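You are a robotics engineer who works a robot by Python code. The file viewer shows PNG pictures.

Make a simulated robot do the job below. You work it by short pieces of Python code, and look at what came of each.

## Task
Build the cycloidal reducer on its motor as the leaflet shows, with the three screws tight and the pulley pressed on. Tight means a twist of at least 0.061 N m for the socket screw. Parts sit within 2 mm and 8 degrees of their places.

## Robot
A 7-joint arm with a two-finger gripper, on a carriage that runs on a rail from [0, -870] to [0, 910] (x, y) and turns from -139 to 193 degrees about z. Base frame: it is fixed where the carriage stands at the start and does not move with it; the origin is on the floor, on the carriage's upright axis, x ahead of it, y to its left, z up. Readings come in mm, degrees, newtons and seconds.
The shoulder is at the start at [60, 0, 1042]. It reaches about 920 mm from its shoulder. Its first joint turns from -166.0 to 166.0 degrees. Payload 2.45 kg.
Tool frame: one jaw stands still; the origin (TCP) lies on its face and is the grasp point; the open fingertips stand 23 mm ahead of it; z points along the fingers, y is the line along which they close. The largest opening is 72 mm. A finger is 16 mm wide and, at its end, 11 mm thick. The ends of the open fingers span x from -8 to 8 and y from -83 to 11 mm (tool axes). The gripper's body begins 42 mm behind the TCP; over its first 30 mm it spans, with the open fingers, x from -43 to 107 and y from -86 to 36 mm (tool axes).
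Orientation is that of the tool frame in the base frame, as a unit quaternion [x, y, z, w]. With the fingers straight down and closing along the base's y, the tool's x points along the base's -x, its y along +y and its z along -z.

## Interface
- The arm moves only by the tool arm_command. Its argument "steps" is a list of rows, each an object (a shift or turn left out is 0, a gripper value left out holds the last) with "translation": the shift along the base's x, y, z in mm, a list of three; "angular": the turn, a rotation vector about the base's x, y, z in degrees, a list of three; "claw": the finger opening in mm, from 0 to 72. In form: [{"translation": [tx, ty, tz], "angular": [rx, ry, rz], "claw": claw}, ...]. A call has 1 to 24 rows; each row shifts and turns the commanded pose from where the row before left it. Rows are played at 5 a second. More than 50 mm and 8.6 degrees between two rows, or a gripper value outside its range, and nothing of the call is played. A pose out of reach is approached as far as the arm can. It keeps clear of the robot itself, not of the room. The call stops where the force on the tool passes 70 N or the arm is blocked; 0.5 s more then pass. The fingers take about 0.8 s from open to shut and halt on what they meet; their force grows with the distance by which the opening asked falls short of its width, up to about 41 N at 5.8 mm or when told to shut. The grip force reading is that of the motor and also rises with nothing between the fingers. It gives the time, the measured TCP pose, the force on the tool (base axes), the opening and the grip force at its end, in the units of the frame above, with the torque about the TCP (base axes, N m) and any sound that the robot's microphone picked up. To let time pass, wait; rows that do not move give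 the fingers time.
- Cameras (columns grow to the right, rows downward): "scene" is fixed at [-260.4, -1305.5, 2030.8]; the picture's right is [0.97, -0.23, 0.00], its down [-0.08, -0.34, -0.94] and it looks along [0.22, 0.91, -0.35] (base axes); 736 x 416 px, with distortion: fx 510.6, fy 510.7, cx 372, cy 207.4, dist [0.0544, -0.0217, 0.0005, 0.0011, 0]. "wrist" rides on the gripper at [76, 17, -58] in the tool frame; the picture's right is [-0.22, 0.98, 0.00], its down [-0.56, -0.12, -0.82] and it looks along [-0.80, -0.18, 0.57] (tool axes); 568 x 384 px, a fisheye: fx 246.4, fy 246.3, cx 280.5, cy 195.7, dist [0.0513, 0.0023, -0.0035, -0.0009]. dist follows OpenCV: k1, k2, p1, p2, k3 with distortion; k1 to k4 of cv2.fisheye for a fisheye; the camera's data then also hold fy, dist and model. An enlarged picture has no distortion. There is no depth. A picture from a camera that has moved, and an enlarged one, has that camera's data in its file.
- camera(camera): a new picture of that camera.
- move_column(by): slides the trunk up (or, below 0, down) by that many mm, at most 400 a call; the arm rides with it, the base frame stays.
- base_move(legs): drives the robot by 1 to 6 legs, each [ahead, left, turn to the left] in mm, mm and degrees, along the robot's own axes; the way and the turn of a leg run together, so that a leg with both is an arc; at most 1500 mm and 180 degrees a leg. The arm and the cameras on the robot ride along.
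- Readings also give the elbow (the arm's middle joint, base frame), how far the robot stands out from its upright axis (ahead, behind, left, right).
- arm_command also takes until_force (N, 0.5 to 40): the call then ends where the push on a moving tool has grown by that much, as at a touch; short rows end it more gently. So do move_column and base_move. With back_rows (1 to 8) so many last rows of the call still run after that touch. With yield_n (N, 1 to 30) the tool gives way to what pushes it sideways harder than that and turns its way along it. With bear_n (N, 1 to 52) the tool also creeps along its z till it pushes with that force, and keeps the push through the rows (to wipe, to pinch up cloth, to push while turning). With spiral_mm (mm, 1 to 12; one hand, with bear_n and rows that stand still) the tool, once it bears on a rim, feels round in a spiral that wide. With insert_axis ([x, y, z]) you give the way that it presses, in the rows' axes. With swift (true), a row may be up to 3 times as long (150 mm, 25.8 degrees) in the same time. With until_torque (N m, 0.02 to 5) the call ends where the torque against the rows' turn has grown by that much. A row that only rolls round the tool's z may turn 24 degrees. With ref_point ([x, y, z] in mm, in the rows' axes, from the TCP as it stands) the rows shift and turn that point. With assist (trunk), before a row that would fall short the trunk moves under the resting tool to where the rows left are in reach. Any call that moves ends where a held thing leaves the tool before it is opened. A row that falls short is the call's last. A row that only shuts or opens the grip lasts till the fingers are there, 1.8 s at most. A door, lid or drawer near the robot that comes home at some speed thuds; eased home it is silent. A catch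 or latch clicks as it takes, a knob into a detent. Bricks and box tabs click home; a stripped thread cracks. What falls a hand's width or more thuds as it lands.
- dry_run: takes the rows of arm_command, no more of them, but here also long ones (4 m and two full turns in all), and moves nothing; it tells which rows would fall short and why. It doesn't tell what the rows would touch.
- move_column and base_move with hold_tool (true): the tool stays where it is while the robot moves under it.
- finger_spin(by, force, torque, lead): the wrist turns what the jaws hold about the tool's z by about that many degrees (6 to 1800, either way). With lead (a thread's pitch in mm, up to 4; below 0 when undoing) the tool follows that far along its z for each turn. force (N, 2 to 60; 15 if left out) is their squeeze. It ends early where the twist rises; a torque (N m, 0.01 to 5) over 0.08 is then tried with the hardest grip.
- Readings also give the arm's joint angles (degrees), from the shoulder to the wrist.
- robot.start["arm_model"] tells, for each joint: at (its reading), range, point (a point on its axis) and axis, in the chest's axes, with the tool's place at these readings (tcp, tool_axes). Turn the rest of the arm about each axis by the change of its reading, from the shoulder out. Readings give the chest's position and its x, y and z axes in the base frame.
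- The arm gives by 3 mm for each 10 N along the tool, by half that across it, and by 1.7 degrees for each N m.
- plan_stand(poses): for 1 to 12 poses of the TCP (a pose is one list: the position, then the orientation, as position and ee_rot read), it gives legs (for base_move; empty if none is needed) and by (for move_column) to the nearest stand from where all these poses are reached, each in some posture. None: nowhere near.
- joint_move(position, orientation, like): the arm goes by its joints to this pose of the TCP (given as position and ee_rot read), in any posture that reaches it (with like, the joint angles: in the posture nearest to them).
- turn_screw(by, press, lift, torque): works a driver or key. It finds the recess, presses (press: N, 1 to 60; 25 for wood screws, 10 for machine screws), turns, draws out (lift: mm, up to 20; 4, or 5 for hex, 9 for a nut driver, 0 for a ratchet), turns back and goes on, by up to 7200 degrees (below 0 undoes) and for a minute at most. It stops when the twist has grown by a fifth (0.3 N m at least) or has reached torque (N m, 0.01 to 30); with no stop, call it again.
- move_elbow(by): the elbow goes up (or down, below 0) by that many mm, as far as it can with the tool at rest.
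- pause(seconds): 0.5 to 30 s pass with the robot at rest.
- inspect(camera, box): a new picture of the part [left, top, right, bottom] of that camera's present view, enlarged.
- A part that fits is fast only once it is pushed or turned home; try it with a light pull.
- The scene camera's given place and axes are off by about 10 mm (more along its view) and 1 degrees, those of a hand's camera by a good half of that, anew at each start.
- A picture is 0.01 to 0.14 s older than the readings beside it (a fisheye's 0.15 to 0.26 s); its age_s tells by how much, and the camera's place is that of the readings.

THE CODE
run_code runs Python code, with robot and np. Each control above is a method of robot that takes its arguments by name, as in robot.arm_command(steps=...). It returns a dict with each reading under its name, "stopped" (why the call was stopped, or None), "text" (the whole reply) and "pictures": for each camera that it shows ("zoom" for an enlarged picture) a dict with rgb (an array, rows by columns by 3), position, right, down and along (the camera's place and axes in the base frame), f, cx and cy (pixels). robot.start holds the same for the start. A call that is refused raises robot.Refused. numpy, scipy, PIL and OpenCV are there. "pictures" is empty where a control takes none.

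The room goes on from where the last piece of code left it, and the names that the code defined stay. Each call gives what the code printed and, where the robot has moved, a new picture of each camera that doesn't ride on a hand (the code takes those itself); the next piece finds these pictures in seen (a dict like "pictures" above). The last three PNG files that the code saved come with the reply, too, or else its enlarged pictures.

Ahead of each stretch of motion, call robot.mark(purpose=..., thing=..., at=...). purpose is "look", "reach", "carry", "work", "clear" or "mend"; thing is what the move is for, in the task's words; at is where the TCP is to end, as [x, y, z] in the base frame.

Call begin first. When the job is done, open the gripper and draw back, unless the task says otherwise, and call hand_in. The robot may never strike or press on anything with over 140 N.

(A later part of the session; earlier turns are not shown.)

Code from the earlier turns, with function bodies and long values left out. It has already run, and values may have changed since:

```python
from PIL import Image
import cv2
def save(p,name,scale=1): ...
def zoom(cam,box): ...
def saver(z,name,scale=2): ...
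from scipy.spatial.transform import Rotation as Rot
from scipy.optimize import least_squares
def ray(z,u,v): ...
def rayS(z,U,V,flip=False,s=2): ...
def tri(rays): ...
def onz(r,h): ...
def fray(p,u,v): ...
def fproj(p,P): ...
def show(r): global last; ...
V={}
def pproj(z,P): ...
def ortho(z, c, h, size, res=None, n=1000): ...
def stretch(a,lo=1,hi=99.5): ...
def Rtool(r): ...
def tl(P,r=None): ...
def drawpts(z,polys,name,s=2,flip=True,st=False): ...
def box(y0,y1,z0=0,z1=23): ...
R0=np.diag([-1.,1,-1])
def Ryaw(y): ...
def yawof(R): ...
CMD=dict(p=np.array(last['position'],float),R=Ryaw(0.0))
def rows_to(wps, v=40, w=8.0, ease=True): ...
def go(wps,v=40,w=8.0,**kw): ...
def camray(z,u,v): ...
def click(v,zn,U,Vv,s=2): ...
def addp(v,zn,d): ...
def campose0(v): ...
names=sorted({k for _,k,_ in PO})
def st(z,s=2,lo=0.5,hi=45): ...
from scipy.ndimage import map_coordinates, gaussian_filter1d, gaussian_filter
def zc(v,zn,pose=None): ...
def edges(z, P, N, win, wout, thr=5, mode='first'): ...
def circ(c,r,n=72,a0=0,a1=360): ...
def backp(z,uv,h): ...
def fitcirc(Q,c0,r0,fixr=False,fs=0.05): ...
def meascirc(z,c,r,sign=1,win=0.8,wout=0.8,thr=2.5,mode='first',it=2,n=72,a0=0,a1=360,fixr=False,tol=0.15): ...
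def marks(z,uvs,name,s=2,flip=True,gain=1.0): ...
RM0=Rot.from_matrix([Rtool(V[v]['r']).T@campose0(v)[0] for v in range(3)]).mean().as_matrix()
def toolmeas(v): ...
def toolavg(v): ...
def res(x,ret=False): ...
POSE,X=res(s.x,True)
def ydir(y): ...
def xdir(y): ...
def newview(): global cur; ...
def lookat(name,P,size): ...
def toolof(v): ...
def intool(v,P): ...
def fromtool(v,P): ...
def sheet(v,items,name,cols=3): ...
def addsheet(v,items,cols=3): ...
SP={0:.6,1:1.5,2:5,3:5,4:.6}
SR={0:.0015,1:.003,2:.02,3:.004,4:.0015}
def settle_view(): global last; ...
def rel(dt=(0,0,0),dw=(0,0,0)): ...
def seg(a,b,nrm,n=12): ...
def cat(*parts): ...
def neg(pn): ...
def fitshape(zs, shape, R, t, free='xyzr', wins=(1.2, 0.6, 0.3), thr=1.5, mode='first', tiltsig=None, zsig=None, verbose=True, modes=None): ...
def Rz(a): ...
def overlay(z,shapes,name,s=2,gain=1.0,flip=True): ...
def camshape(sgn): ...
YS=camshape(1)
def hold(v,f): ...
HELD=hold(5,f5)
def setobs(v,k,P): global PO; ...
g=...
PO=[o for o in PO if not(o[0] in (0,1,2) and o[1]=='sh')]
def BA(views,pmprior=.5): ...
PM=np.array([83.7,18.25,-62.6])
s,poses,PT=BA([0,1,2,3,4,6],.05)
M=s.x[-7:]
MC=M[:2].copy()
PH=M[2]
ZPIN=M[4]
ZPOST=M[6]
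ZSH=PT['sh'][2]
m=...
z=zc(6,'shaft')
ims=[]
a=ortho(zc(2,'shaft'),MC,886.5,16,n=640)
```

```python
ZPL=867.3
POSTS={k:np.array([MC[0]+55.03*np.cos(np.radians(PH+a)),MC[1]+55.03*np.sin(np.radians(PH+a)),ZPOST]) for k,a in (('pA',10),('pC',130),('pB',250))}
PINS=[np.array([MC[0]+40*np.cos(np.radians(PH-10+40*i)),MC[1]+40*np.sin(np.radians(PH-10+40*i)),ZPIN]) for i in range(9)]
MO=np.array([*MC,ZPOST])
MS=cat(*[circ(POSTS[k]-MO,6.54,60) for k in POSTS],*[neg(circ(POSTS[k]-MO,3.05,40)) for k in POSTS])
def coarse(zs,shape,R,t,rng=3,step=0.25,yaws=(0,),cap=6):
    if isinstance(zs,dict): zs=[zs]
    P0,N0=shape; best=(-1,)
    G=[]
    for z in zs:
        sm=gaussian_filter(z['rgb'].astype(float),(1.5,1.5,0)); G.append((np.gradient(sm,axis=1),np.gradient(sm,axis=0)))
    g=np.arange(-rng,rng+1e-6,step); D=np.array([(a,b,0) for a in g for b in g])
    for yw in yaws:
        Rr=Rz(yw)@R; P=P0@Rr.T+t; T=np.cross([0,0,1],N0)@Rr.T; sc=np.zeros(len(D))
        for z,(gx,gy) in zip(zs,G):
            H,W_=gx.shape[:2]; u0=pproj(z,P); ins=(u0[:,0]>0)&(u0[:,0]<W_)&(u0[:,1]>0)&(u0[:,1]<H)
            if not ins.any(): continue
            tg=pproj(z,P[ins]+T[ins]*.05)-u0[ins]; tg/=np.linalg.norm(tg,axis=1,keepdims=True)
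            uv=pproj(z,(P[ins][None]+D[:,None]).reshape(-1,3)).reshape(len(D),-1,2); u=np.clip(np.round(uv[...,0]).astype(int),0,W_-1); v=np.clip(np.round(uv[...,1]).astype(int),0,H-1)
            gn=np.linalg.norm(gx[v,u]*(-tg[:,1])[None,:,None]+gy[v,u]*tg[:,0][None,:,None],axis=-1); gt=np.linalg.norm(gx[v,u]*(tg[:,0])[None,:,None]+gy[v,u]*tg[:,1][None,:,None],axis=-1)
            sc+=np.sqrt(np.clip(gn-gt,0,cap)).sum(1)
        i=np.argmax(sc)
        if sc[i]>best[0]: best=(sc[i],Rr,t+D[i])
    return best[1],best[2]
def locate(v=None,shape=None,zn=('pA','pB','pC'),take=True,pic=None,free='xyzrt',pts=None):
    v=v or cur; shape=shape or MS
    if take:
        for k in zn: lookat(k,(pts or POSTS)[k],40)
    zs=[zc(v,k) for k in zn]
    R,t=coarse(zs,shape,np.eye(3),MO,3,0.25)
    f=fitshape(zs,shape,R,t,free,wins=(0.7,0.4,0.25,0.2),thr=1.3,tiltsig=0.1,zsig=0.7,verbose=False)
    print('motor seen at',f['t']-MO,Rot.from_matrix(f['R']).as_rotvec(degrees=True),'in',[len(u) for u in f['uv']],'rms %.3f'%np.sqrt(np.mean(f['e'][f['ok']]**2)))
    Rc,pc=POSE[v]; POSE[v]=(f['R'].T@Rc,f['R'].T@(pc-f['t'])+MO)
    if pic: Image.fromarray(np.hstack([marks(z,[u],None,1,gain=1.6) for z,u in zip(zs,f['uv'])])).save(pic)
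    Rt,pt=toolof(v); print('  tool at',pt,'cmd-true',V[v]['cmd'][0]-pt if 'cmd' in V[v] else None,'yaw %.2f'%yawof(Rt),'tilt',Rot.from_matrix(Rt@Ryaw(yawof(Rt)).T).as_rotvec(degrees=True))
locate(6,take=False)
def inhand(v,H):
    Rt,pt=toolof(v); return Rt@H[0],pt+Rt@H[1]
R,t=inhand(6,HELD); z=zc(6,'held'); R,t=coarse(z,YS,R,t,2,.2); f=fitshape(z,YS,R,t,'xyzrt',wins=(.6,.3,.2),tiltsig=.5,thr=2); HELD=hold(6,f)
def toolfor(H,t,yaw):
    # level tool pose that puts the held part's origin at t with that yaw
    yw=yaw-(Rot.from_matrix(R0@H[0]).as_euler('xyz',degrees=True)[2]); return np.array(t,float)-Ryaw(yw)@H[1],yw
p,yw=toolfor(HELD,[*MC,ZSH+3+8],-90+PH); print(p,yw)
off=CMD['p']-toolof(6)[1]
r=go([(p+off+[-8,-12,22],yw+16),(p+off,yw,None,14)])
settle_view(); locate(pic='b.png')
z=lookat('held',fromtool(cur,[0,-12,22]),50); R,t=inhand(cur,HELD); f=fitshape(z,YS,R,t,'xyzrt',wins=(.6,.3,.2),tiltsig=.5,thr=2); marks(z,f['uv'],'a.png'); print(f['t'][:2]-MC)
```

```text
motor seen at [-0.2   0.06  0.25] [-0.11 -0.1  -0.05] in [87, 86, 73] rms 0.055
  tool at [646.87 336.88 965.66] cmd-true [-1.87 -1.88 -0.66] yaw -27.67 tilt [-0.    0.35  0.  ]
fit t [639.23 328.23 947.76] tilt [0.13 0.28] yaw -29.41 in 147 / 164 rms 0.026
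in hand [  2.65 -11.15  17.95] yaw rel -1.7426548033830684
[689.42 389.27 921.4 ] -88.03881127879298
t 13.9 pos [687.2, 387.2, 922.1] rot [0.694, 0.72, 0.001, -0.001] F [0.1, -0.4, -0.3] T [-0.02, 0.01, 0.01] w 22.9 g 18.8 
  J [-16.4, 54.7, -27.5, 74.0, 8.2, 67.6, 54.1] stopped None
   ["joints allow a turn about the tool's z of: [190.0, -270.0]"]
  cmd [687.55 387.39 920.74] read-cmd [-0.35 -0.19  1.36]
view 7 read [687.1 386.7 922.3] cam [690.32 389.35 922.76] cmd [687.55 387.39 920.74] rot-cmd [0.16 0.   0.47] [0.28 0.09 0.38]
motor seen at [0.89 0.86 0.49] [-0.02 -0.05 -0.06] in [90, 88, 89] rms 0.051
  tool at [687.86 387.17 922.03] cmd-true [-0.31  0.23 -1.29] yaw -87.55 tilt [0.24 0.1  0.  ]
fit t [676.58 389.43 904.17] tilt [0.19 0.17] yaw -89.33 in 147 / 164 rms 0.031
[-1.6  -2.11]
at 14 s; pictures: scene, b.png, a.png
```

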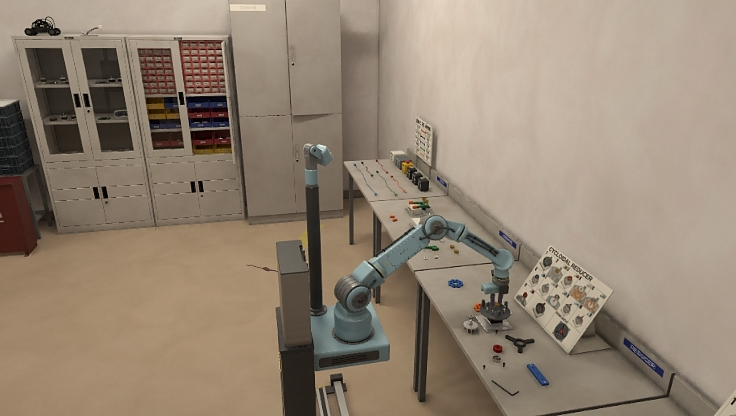

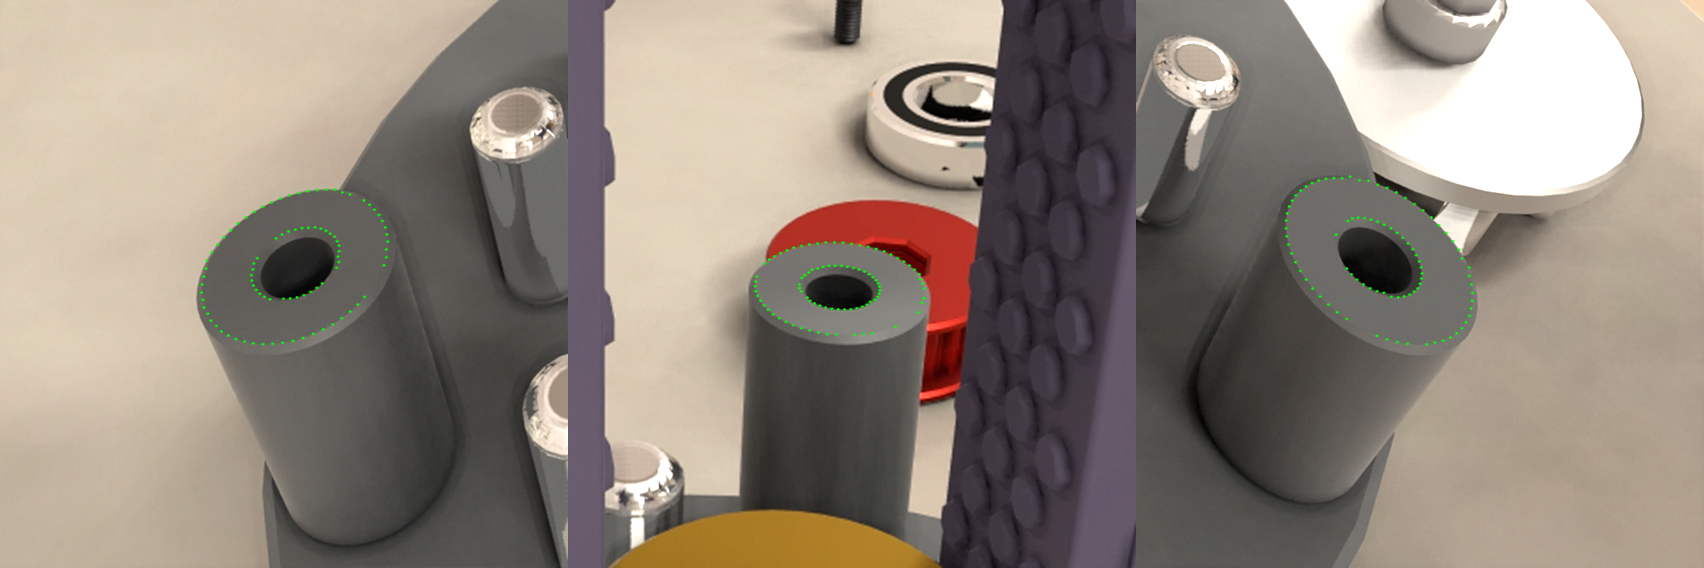

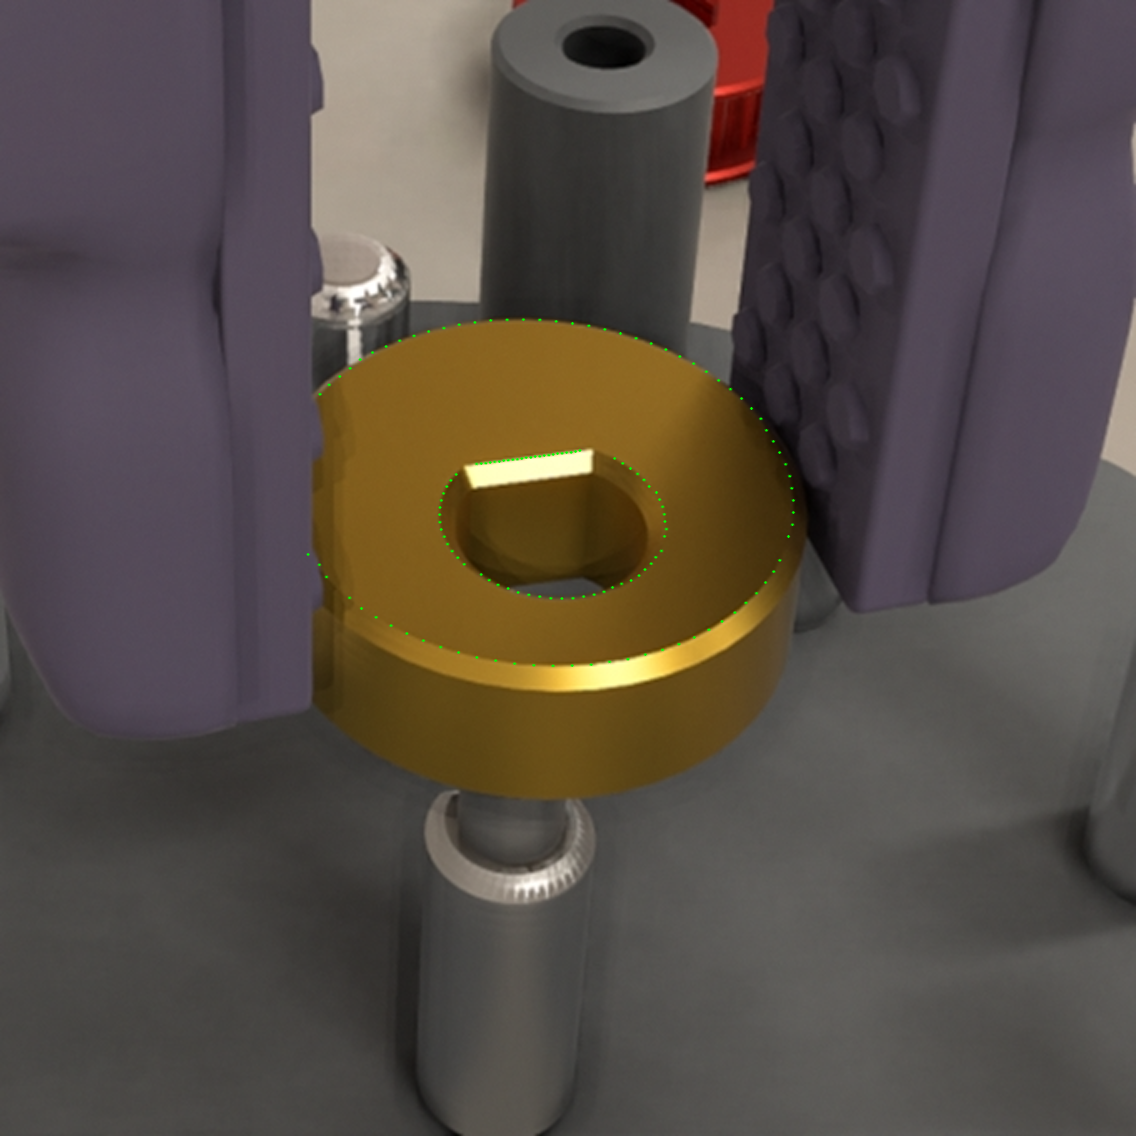

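```python
def correct(f,t,yaw=None,tilt=False):
    # commanded pose that brings the fitted part f to t (and yaw)
    Rt,pt=toolof(cur); dR=np.eye(3)
    if yaw is not None:
        dR=Rz((yaw-f['yaw']+180)%360-180)
        if tilt: dR=Rz(yaw)@f['R'].T
    pn=np.array(t,float)+dR@(pt-f['t']); return CMD['p']+(pn-pt), dR@CMD['R']
def check(shape,size=50,zo=3,pic='a.png',wins=(.6,.3,.2),thr=2,tiltsig=.5,cz=False,gain=1.0):
    global HELD
    R,t=inhand(cur,HELD); z=lookat('held',t-[0,0,zo],size)
    if cz: R,t=coarse(z,shape,R,t,2,.2)
    f=fitshape(z,shape,R,t,'xyzrt',wins=wins,tiltsig=tiltsig,thr=thr,zsig=.5); 
    if pic: marks(z,f['uv'],pic,gain=gain)
    HELD=hold(cur,f); return f
p,R=correct(f,[*MC,897.0],-90+PH)
r=go([(p+[0,0,5],R),(p,R,None,5)])
settle_view(); locate(); f=check(YS); print('off',f['t'][:2]-MC)
```

```text
t 15.3 pos [689.2, 389.5, 913.4] rot [0.695, 0.719, 0.001, -0.001] F [0.5, 0.1, -0.5] T [0.02, -0.02, 0.0] w 22.9 g 19.1 
  J [-16.5, 55.5, -27.3, 73.8, 8.8, 66.9, 54.7] stopped None
   ["joints allow a turn about the tool's z of: [190.0, -270.0]"]
  cmd [689.13 389.41 913.58] read-cmd [ 0.07  0.09 -0.18]
view 8 read [689.2 389.4 913.5] cam [691.08 392.6  914.73] cmd [689.13 389.41 913.58] rot-cmd [0.16 0.   0.43] [0.22 0.06 0.38]
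motor seen at [ 0.99  1.2  -0.43] [-0.05 -0.05 -0.09] in [94, 89, 90] rms 0.051
  tool at [689.17 389.8  914.54] cmd-true [-0.04 -0.39 -0.96] yaw -88.00 tilt [0.24 0.09 0.  ]
fit t [677.95 392.21 896.74] tilt [0.21 0.16] yaw -89.68 in 143 / 164 rms 0.030
in hand [  2.72 -11.11  17.82] yaw rel -1.6853331645707499
off [-0.23  0.67]
at 16 s; pictures: scene, a.png
```

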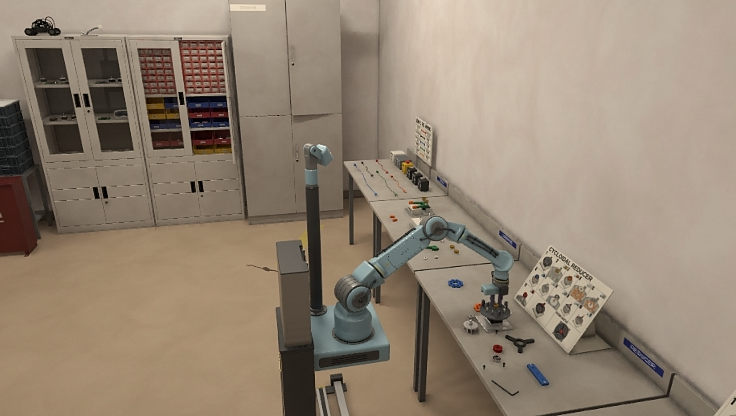

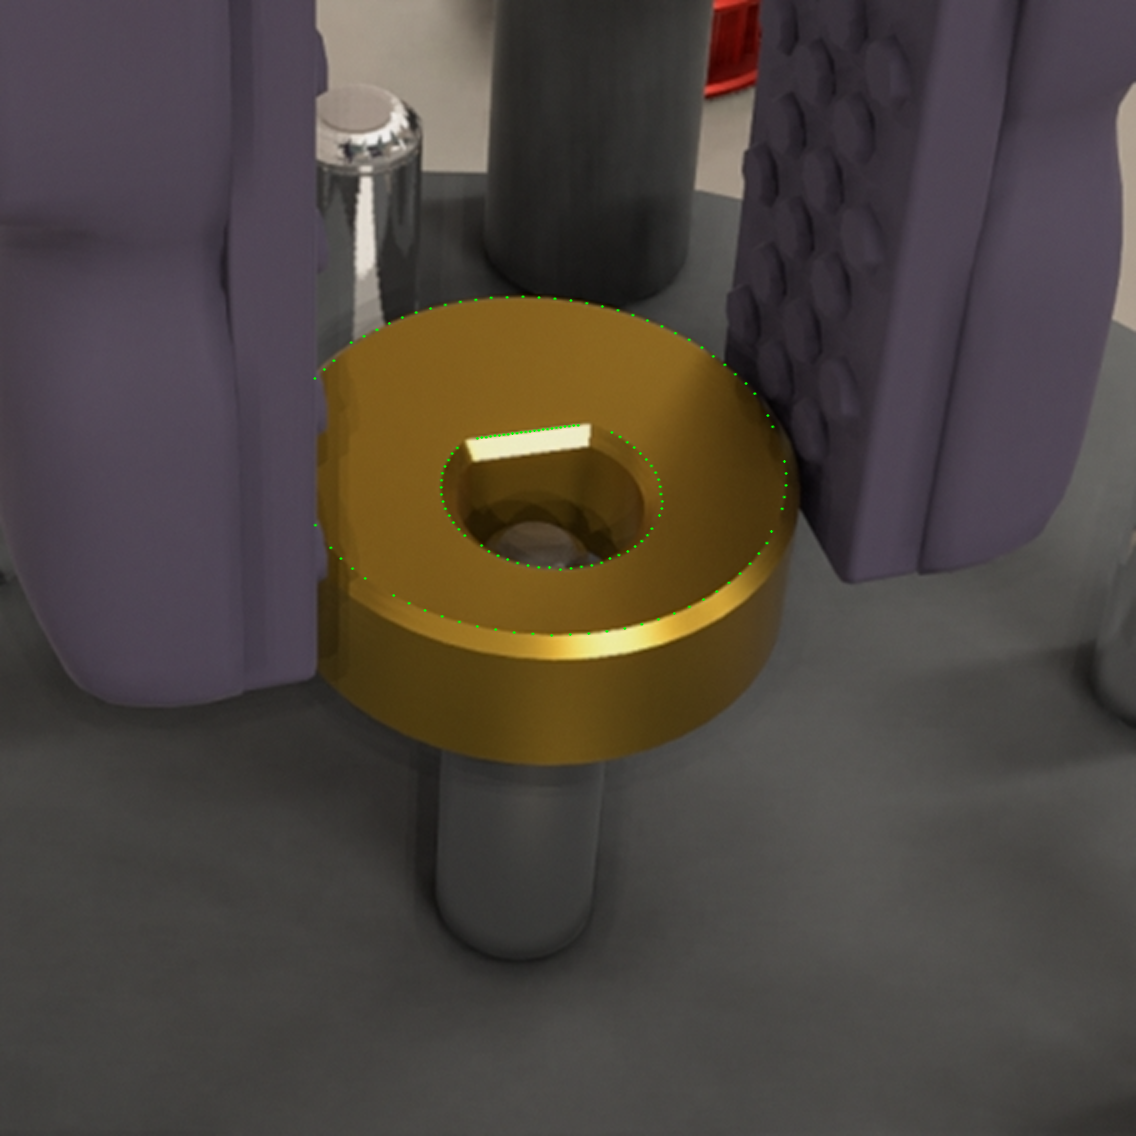

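```python
p,R=correct(f,[MC[0],MC[1]+0.1,ZPL+8-0.5],-90+PH)
p1=p.copy(); p1[2]=CMD['p'][2]-0.7
r=go([(p1,R),(p,R,None,3)],until_force=6)
settle_view(); locate(); f=check(YS); print('off',f['t'][:2]-MC, last['text'].split('\n')[-1])
```

```text
t 17.9 pos [689.9, 387.9, 893.9] rot [0.699, 0.716, 0.0, -0.001] F [0.4, 0.6, 4.9] T [-0.02, 0.06, 0.04] w 22.9 g 19.3 
  J [-16.3, 57.3, -26.9, 74.1, 10.3, 64.5, 55.3] stopped None
   ["joints allow a turn about the tool's z of: [190.0, -270.0]"]
  cmd [689.36 388.82 891.64] read-cmd [ 0.54 -0.92  2.26]
view 9 read [689.9 387.8 893.8] cam [692.04 390.59 893.98] cmd [689.36 388.82 891.64] rot-cmd [ 0.08  0.08 -0.04] [0.2  0.12 0.04]
motor seen at [ 1.73 -0.22  0.34] [-0.06  0.02 -0.14] in [90, 89, 96] rms 0.050
  tool at [689.25 389.44 893.55] cmd-true [ 0.11 -0.62 -1.92] yaw -88.44 tilt [0.2  0.08 0.  ]
fit t [678.06 391.96 875.76] tilt [0.1  0.15] yaw -90.29 in 113 / 164 rms 0.035
in hand [  2.76 -11.1   17.82] yaw rel -1.8473111651063334
off [-0.12  0.42] chest axes: [[1.0, 0.0042, 0.0003], [-0.0042, 1.0, 0.0], [-0.0003, 0.0, 1.0]]
at 18 s; pictures: scene, a.png
```

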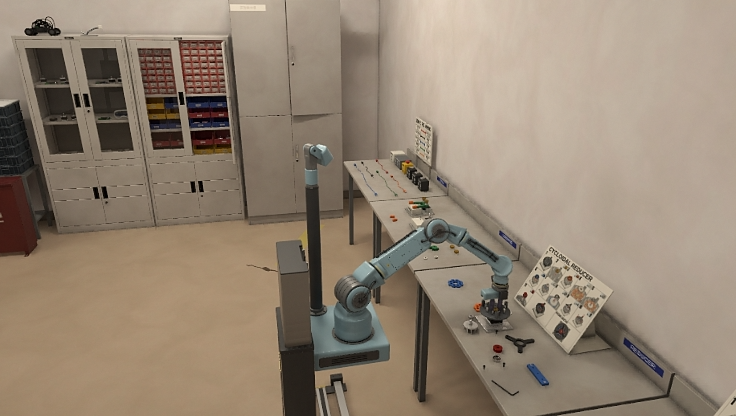

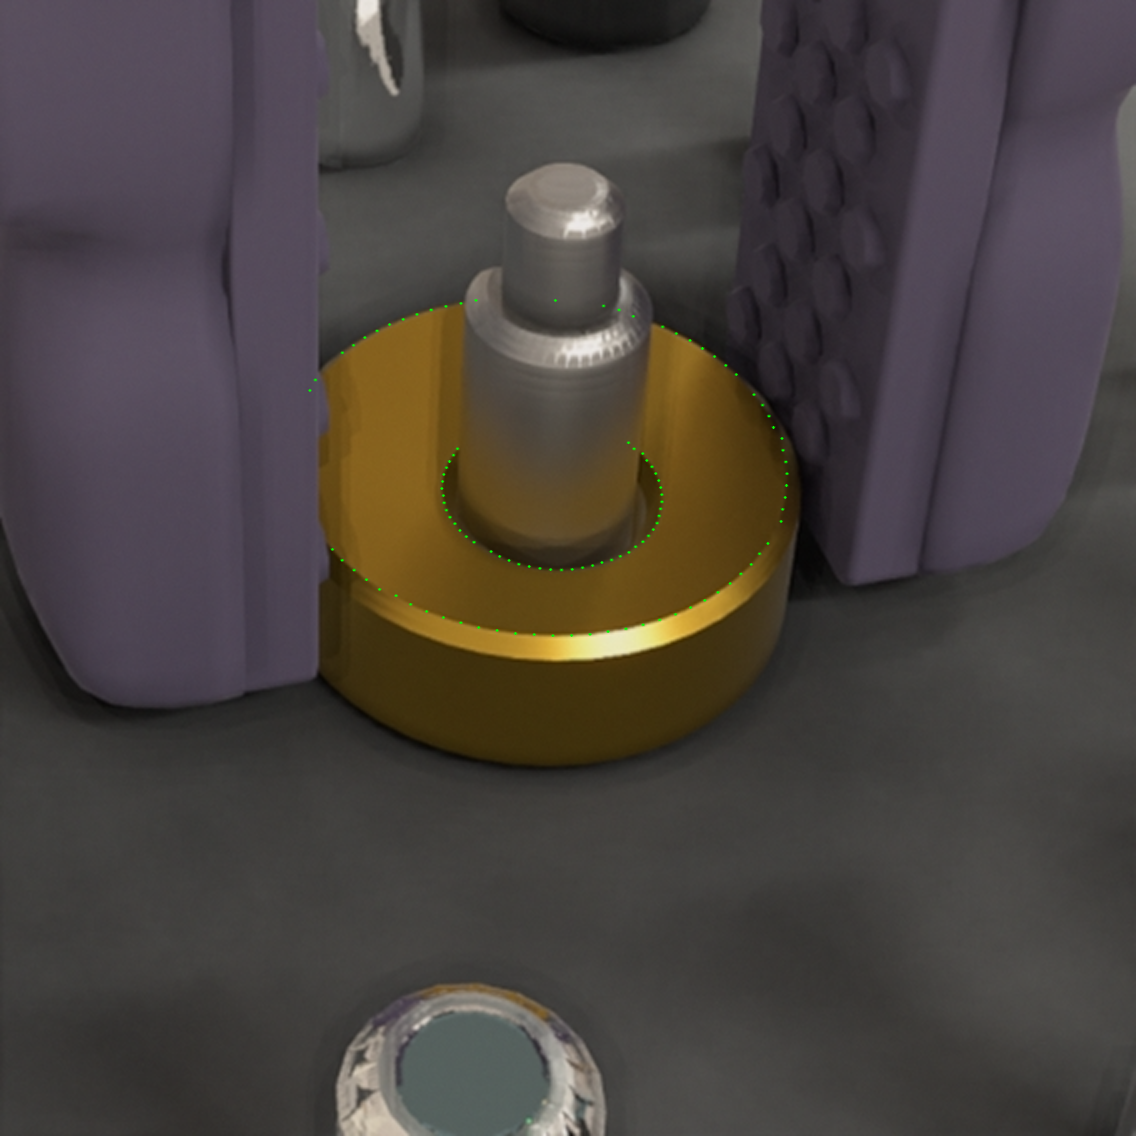

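```python
m=meascirc(zc(9,'held'),[*MC,ZSH],1.6,win=.5,wout=.5,thr=2); print('shaft top seen',m['c'][:2]-MC,m['r'],m['frac'])
robot.mark(purpose='clear',thing='yellow eccentric cam',at=[690,389,935])
r=go([(rel(dw=(0,0,1.0)),None,28),(rel((0,1.5,0),(0,0,1.5)),None,28),(rel((0,1.5,0),(0,0,12)),None,28),(rel((0,1.5,0),(0,0,42)),None,28,30)])
robot.mark(purpose='reach',thing='orange cycloidal disc',at=[711,506,829])
r=go([([708,445,948],-88.5,72)])
settle_view(); locate(pic='a.png')
z=lookat('cam',[*MC,876],50); f=fitshape(z,cat(circ([2.48,0,0],11.27,90),neg(circ([0,0,0],4.94,30,90,270))),Rz(-90),[*MC,875.7],'xyr',wins=(.8,.4,.2),thr=2); marks(z,f['uv'],'b.png')
cc=f['t']+f['R']@[2.48,0,0]; print('cam centre',cc[:2]-MC)
z=lookat('orange',[676,505,809],100); Image.fromarray(ortho(z,[676,505],809.5,100)).save('c.png')
lookat('washer',[776.7,455,804],60); lookat('grey',PT['gh'],50);
```

```text
shaft top seen [-0.03 -0.02] 1.2178327502503878 0.7361111111111112
t 19.7 pos [690.5, 388.1, 933.6] rot [0.699, 0.716, 0.0, -0.001] F [0.0, 0.2, 0.0] T [0.0, 0.01, 0.0] w 27.6 g 0.0 
  J [-16.6, 54.2, -27.9, 72.8, 7.1, 69.8, 54.7] stopped None
   ["joints allow a turn about the tool's z of: [190.0, -270.0]"]
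  cmd [690.86 388.86 933.64] read-cmd [-0.36 -0.76 -0.04]
t 20.6 pos [707.4, 445.5, 949.3] rot [0.695, 0.719, 0.0, -0.001] F [-0.2, 0.5, 0.2] T [0.0, 0.0, 0.03] w 71.6 g 0.0 
  J [-20.4, 56.4, -28.3, 64.9, 4.6, 76.3, 58.9] stopped None
   ["joints allow a turn about the tool's z of: [180.0, -260.0]"]
  cmd [708. 445. 948.] read-cmd [-0.6  0.5  1.3]
view 10 read [707.4 445.3 949.3] cam [709.92 447.77 949.91] cmd [708. 445. 948.] rot-cmd [0.08 0.08 0.44] [0.17 0.1  0.3 ]
motor seen at [1.52 0.09 0.64] [-0.07 -0.02 -0.03] in [70, 84, 87] rms 0.050
  tool at [707.13 446.39 949.02] cmd-true [ 0.87 -1.39 -1.02] yaw -88.10 tilt [0.19 0.11 0.  ]
fit t [677.92 391.8  875.7 ] tilt [0. 0.] yaw -90.68 in 104 / 120 rms 0.024
cam centre [-0.29 -2.22]
at 21 s; pictures: scene, a.png, b.png, c.png
```

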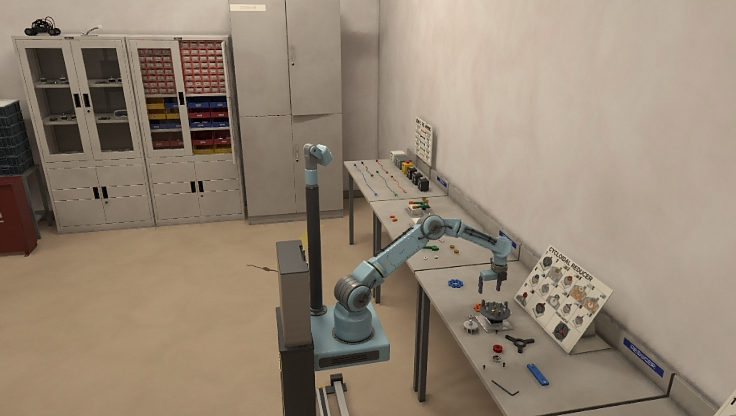

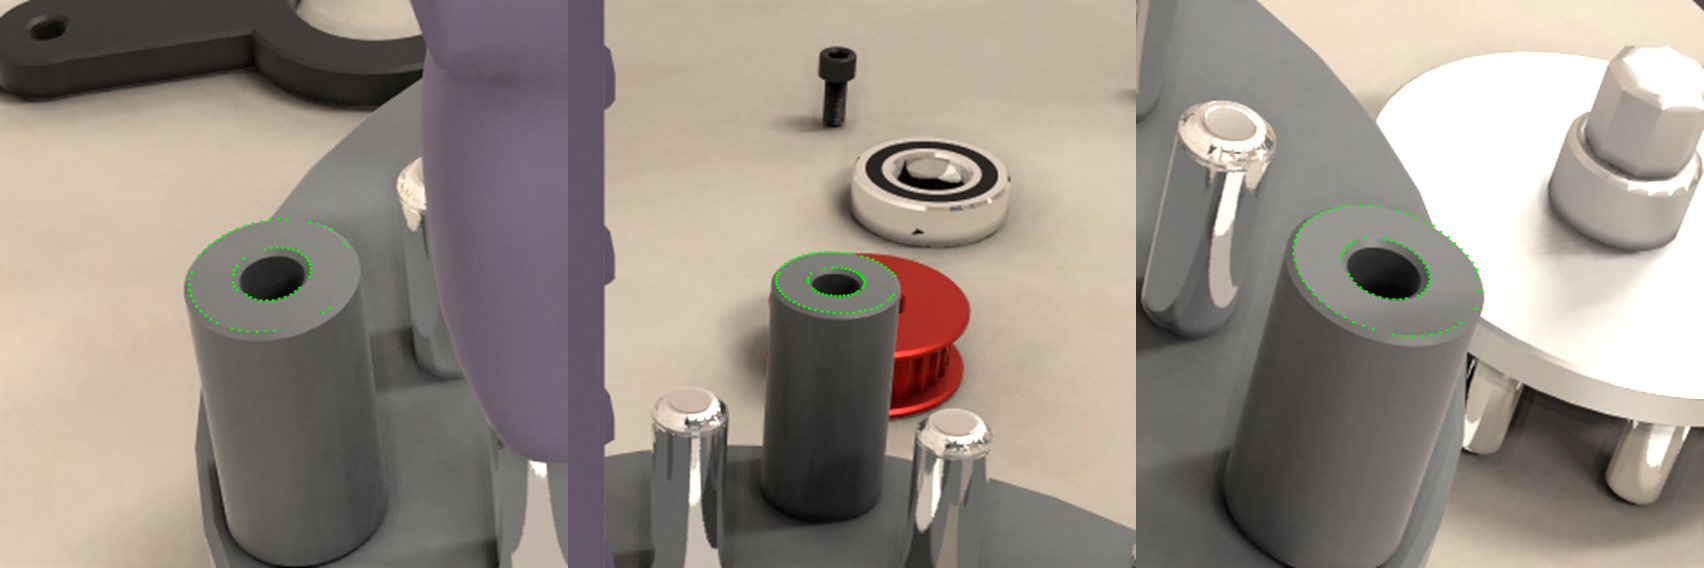

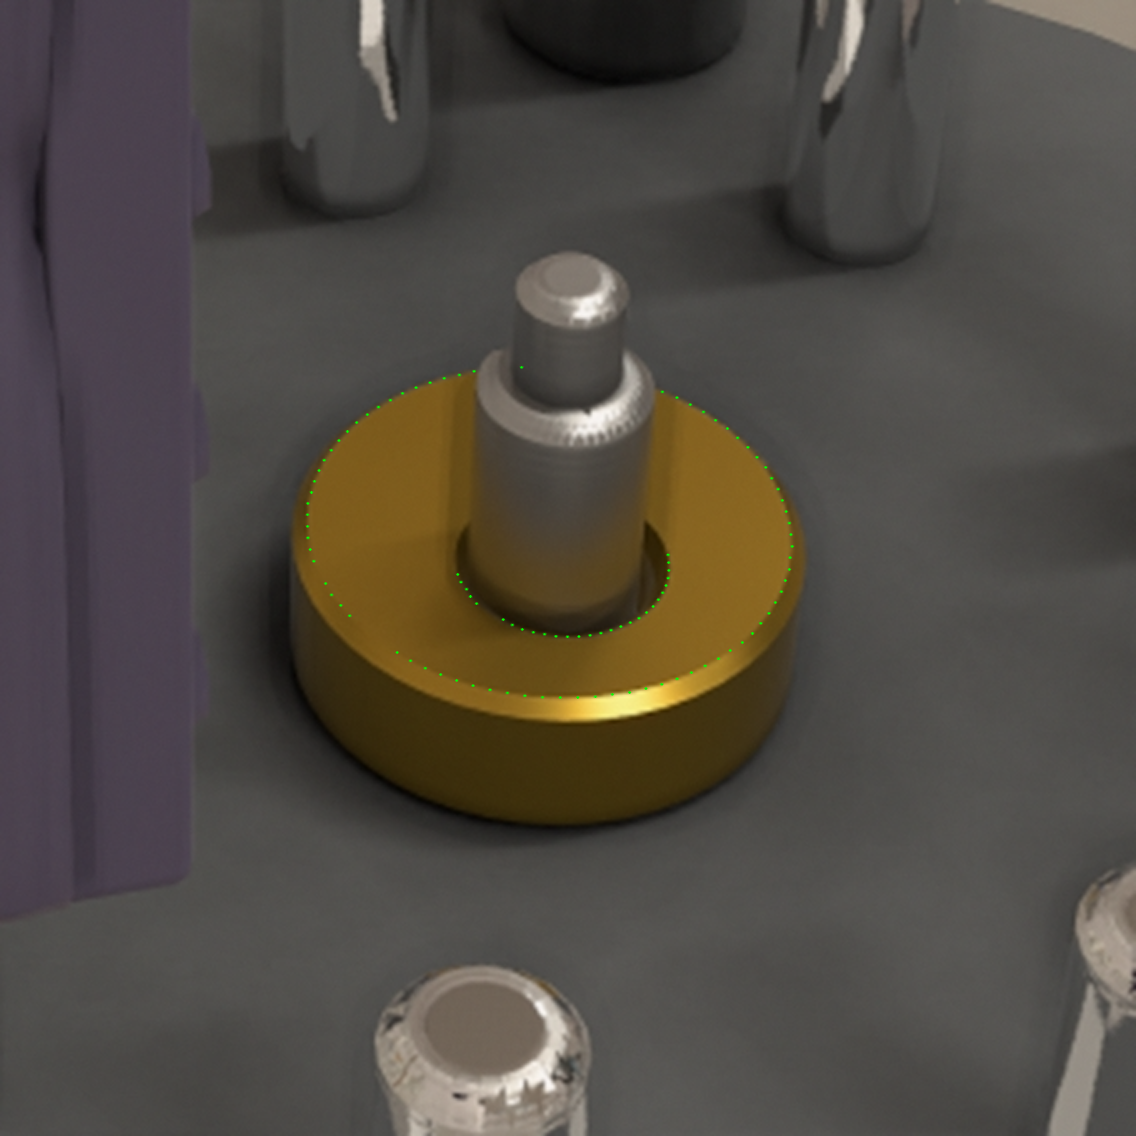

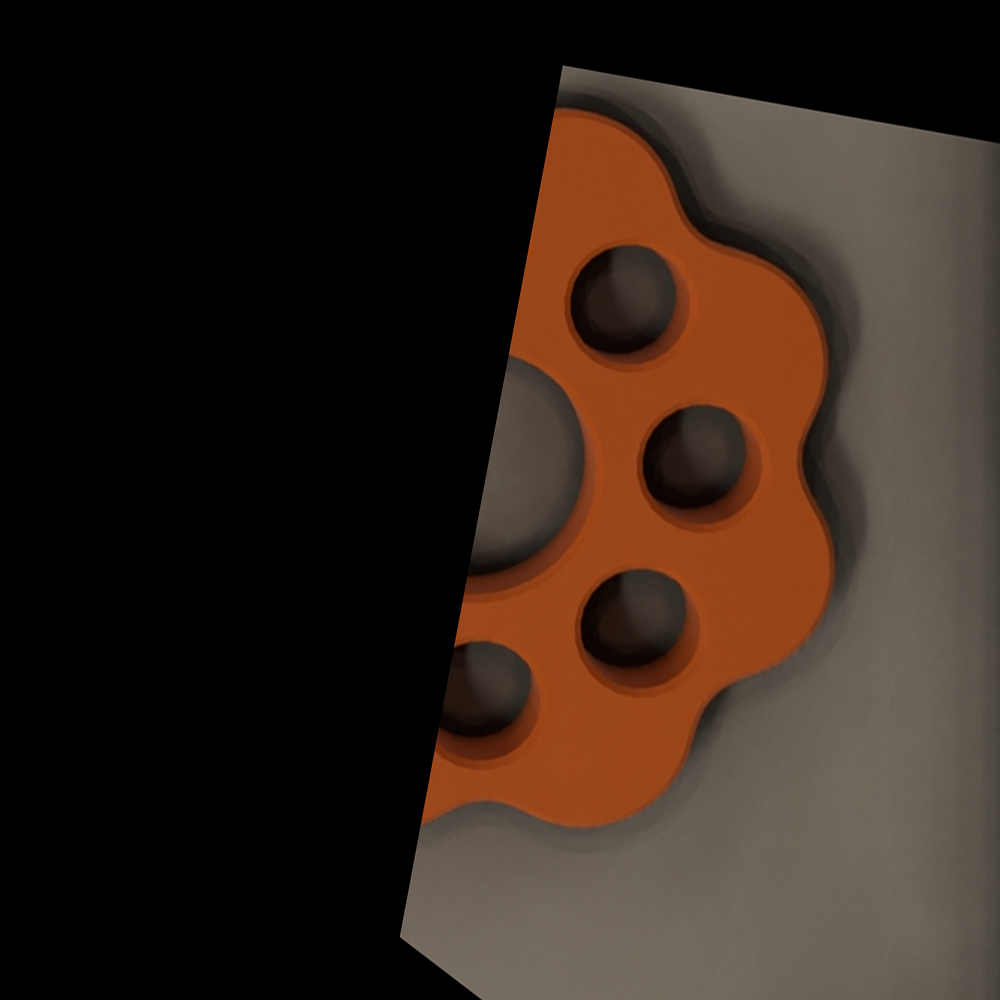

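```python
def cyc(off,n=240,Rp=40.,e=2.5):
    t=np.linspace(0,2*np.pi,n,endpoint=False)
    x=Rp*np.cos(t)-e*np.cos(9*t); y=Rp*np.sin(t)-e*np.sin(9*t); dx=-Rp*np.sin(t)+9*e*np.sin(9*t); dy=Rp*np.cos(t)-9*e*np.cos(9*t)
    N=np.stack([dy,-dx,0*t],-1); N/=np.linalg.norm(N,axis=1,keepdims=True)
    return np.stack([x,y,0*t],-1)-off*N,N
def discshape(off,rc,rh,Rh,ph=0):
    return cat(cyc(off),neg(circ([0,0,0],rc,60)),*[neg(circ([Rh*np.cos(np.radians(ph+45*k)),Rh*np.sin(np.radians(ph+45*k)),0],rh,24)) for k in range(8)])
DS=discshape(5.0,13.1,6.6,23)
z=zc(10,'orange'); R,t=coarse(z,DS,Rz(1.5),np.array([679,507.5,809.5]),3,.25,yaws=(-1,0,1))
f=fitshape(z,DS,R,t,'xyr',wins=(1,.6,.4),thr=1.5); marks(z,f['uv'],'a.png')
def shape_res(f,groups):
    ix=np.concatenate([o[2] for o in f['obs']]); k=0
    for nme,n in groups:
        s_=(ix>=k)&(ix<k+n); k+=n
        if s_.any(): print(nme,s_.sum(),np.percentile(f['e'][s_],[25,50,75]))
shape_res(f,[('out',240),('c',60)]+[(f'h{k}',24) for k in range(8)])
for k in range(8):
    c=f['t']+f['R']@[23*np.cos(k*np.pi/4),23*np.sin(k*np.pi/4),0]; m=meascirc(z,c,6.6,-1,win=.7,wout=.5,thr=1.5)
    if m: print(k,np.linalg.norm(m['c']-f['t']),m['r'],m['frac'])
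fo=f
```

```text
fit t [678.47 507.69 809.5 ] tilt [0. 0.] yaw 1.93 in 129 / 492 rms 0.063
out 116 [-0.1  -0.    0.04]
c 27 [-0.13 -0.07  0.18]
h4 16 [-0.22 -0.02  0.13]
h5 24 [-0.19 -0.07  0.07]
h6 24 [-0.23 -0.12  0.04]
h7 24 [-0.24 -0.1   0.07]
4 22.748924606222378 6.7514924377535985 0.5694444444444444
5 22.916554273089623 6.720652638425812 0.8333333333333334
6 23.101412224549698 6.722292540148571 0.8194444444444444
7 23.216838696740798 6.713888764063061 0.9444444444444444
at 21 s; pictures: a.png
```

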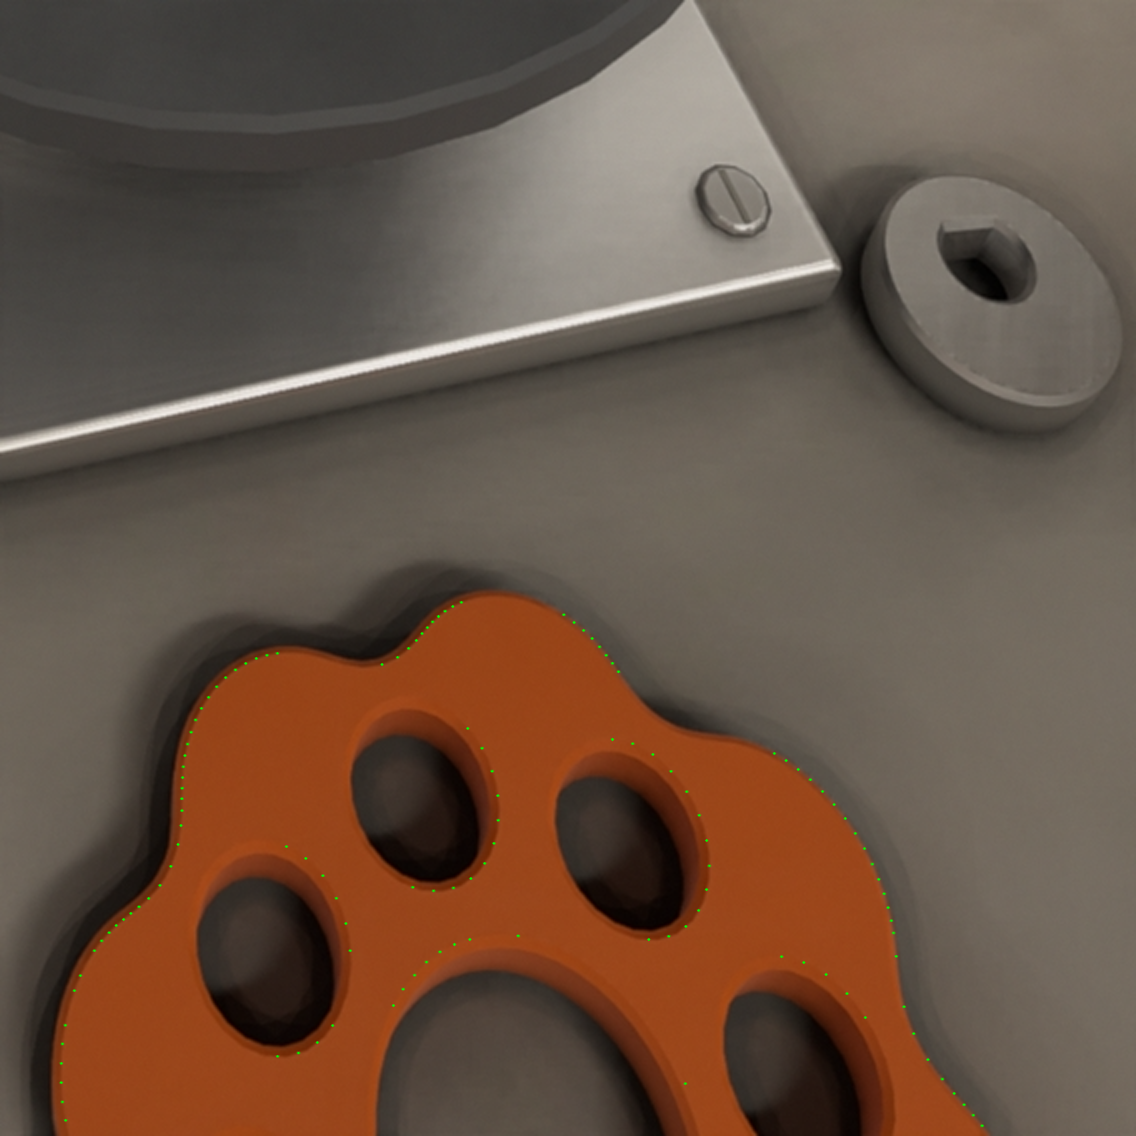

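```python
DS=discshape(5.05,13.05,6.72,23)
P,N=cyc(4.35,3600); s_=(P[:,0]>0)
for w in (6,7,8,9): print(w,P[s_&(np.abs(P[:,1])<w),0].max())
fo=fitshape(zc(10,'orange'),DS,fo['R'],fo['t']+[.2,0,0],'xyr',wins=(.6,.4),thr=1.2)
yw=fo['yaw']-90
p=fo['t']+ydir(yw)*36.0; p[2]=809.5+23+4
off=CMD['p']-toolof(cur)[1]
r=go([([714,500,925],yw-.4),(p+off+[0,0,25],yw-.4),(p+off,yw-.4,None,13)])
settle_view()
def seepart(shape,R,t,size,name='part',rng=3,yaws=(0,),pic='a.png',free='xyzr',thr=1.5,wins=(.8,.4,.25),zsig=.6,gain=1.0,zo=2):
    z=lookat(name,np.array(t)-[0,0,zo],size); R,t=coarse(z,shape,R,np.array(t,float),rng,.25,yaws)
    f=fitshape(z,shape,R,t,free,wins=wins,thr=thr,zsig=zsig,tiltsig=.15)
    if pic: marks(z,f['uv'],pic,gain=gain)
    Rt,pt=toolof(cur); print('  in tool',intool(cur,f['t']),'yaw rel %.2f'%(f['yaw']-yawof(Rt))); return f
f=seepart(DS,fo['R'],fo['t'],110)
saver(V[cur]['raw'],'b.png')
```

```text
6 35.32621962304444
7 35.663559104949705
8 35.91850217236099
9 36.07003170246127
fit t [678.61 507.73 809.5 ] tilt [0. 0.] yaw 1.83 in 144 / 492 rms 0.058
t 22.7 pos [716.4, 506.4, 835.7] rot [0.696, 0.718, 0.001, 0.0] F [0.7, -0.4, -1.2] T [0.02, -0.02, 0.01] w 71.6 g 0.1 
  J [-23.5, 68.2, -26.1, 59.6, 10.3, 68.0, 66.6] stopped None
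   ["joints allow a turn about the tool's z of: [140.0, -270.0]"]
  cmd [715.46 507.49 835.48] read-cmd [ 0.94 -1.09  0.22]
view 11 read [716.3 506.4 836.2] cam [718.18 508.48 837.45] cmd [715.46 507.49 835.48] rot-cmd [0.16 0.   0.35] [0.29 0.1  0.41]
fit t [679.5  506.64 809.6 ] tilt [0. 0.] yaw 1.72 in 361 / 492 rms 0.057
  in tool [  0.29 -37.73  27.26] yaw rel 89.91
at 23 s; pictures: scene, a.png, b.png
```

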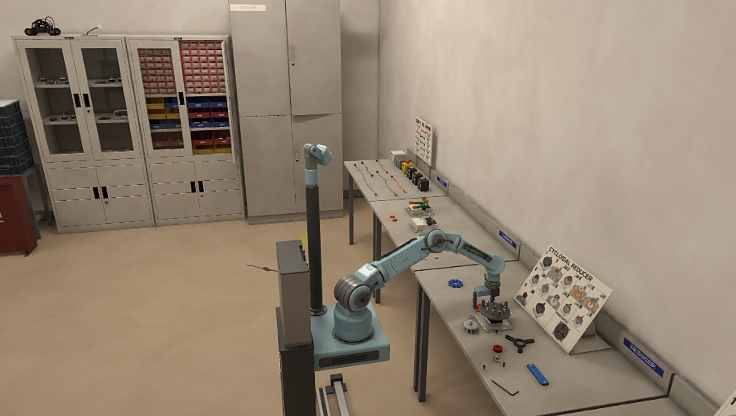

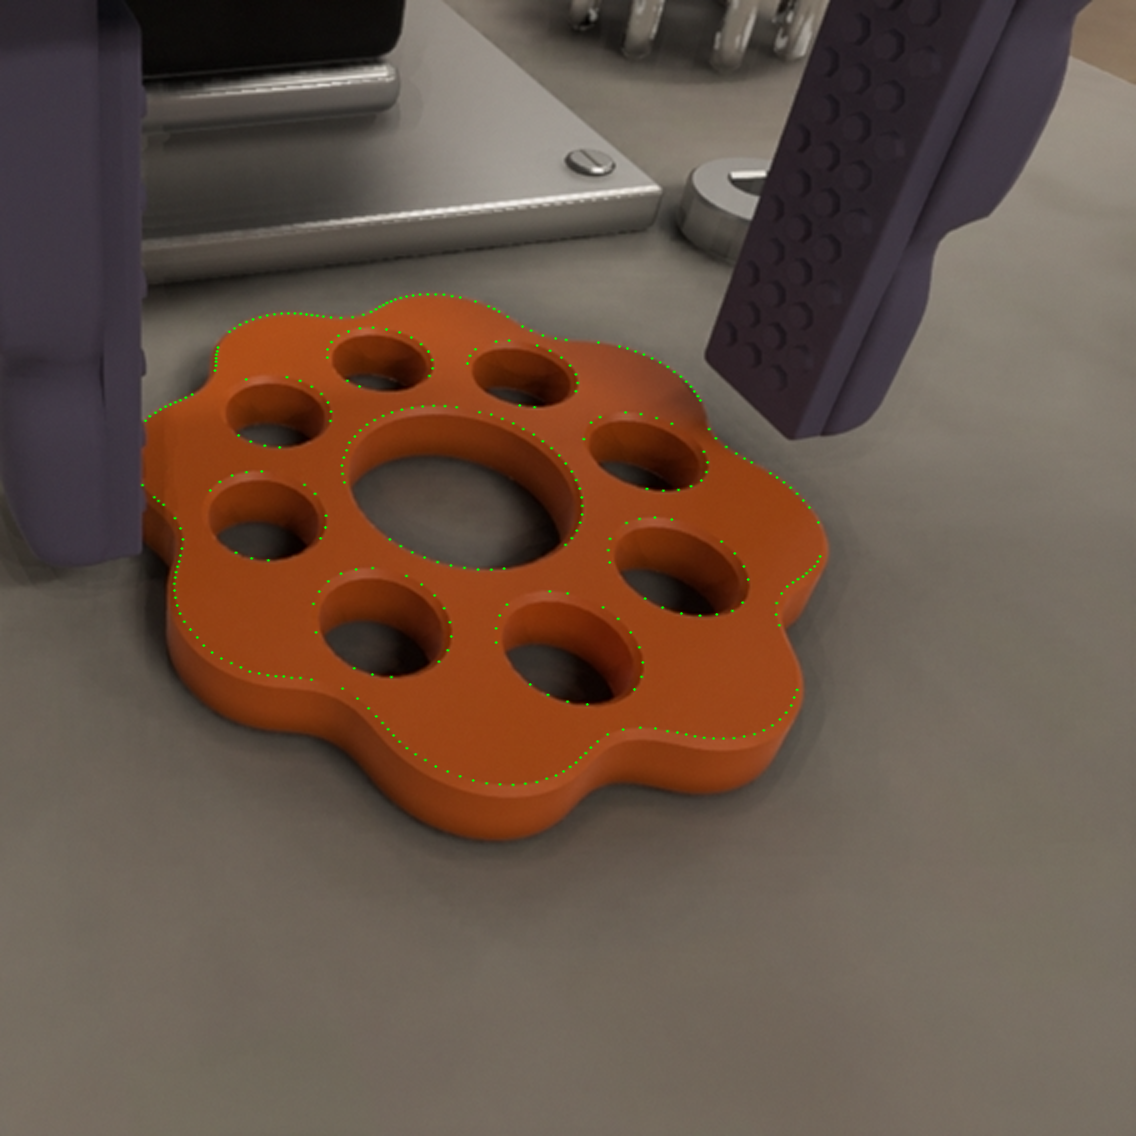

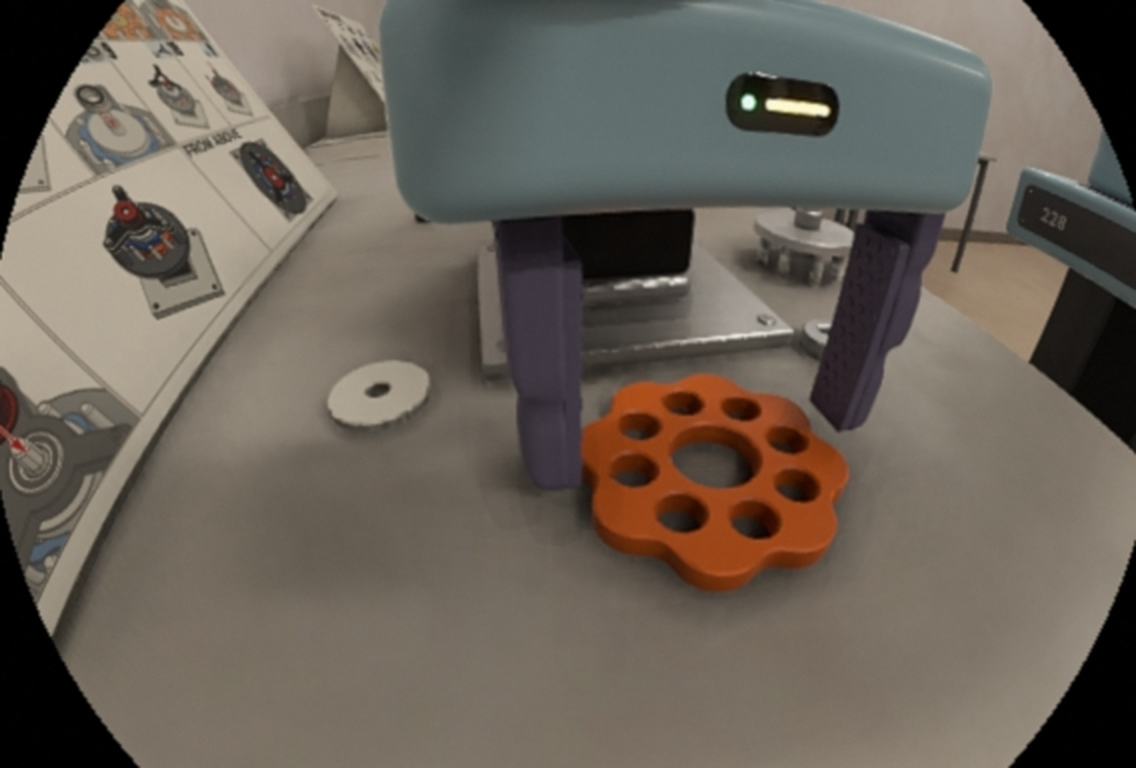

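```python
def tgt_in_tool(f,want,dyaw=0):
    # command so that the fitted part's origin comes to lie at 'want' in the tool frame
    Rt,pt=toolof(cur); dR=Rz(dyaw); pn=f['t']-dR@Rt@np.array(want,float); return CMD['p']+pn-pt,dR@CMD['R']
lookat('washer',[776.7,455,804],60)
robot.mark(purpose='reach',thing='orange cycloidal disc',at=[671,506,828])
p,R=tgt_in_tool(f,[0,8.4,25.5])
r=go([(p+[20,0,3],R,33,25),(p,R,33,22)])
settle_view(); f=seepart(DS,f['R'],f['t'],110)
```

```text
t 24.8 pos [670.2, 505.5, 832.2] rot [0.696, 0.718, 0.0, -0.001] F [0.2, -0.1, -0.1] T [0.02, 0.0, 0.01] w 32.6 g 0.0 
  J [-26.4, 62.2, -25.1, 75.1, 14.5, 57.6, 66.6] stopped None
   ["joints allow a turn about the tool's z of: [170.0, -280.0]"]
  cmd [669.35 506.33 833.76] read-cmd [ 0.85 -0.83 -1.56]
view 12 read [670.2 505.4 832.5] cam [671.84 508.92 832.01] cmd [669.35 506.33 833.76] rot-cmd [0.16 0.   0.35] [0.24 0.11 0.47]
fit t [679.71 507.53 808.6 ] tilt [0. 0.] yaw 1.73 in 279 / 492 rms 0.059
  in tool [ 0.    8.72 23.65] yaw rel 89.89
at 25 s; pictures: scene, a.png
```

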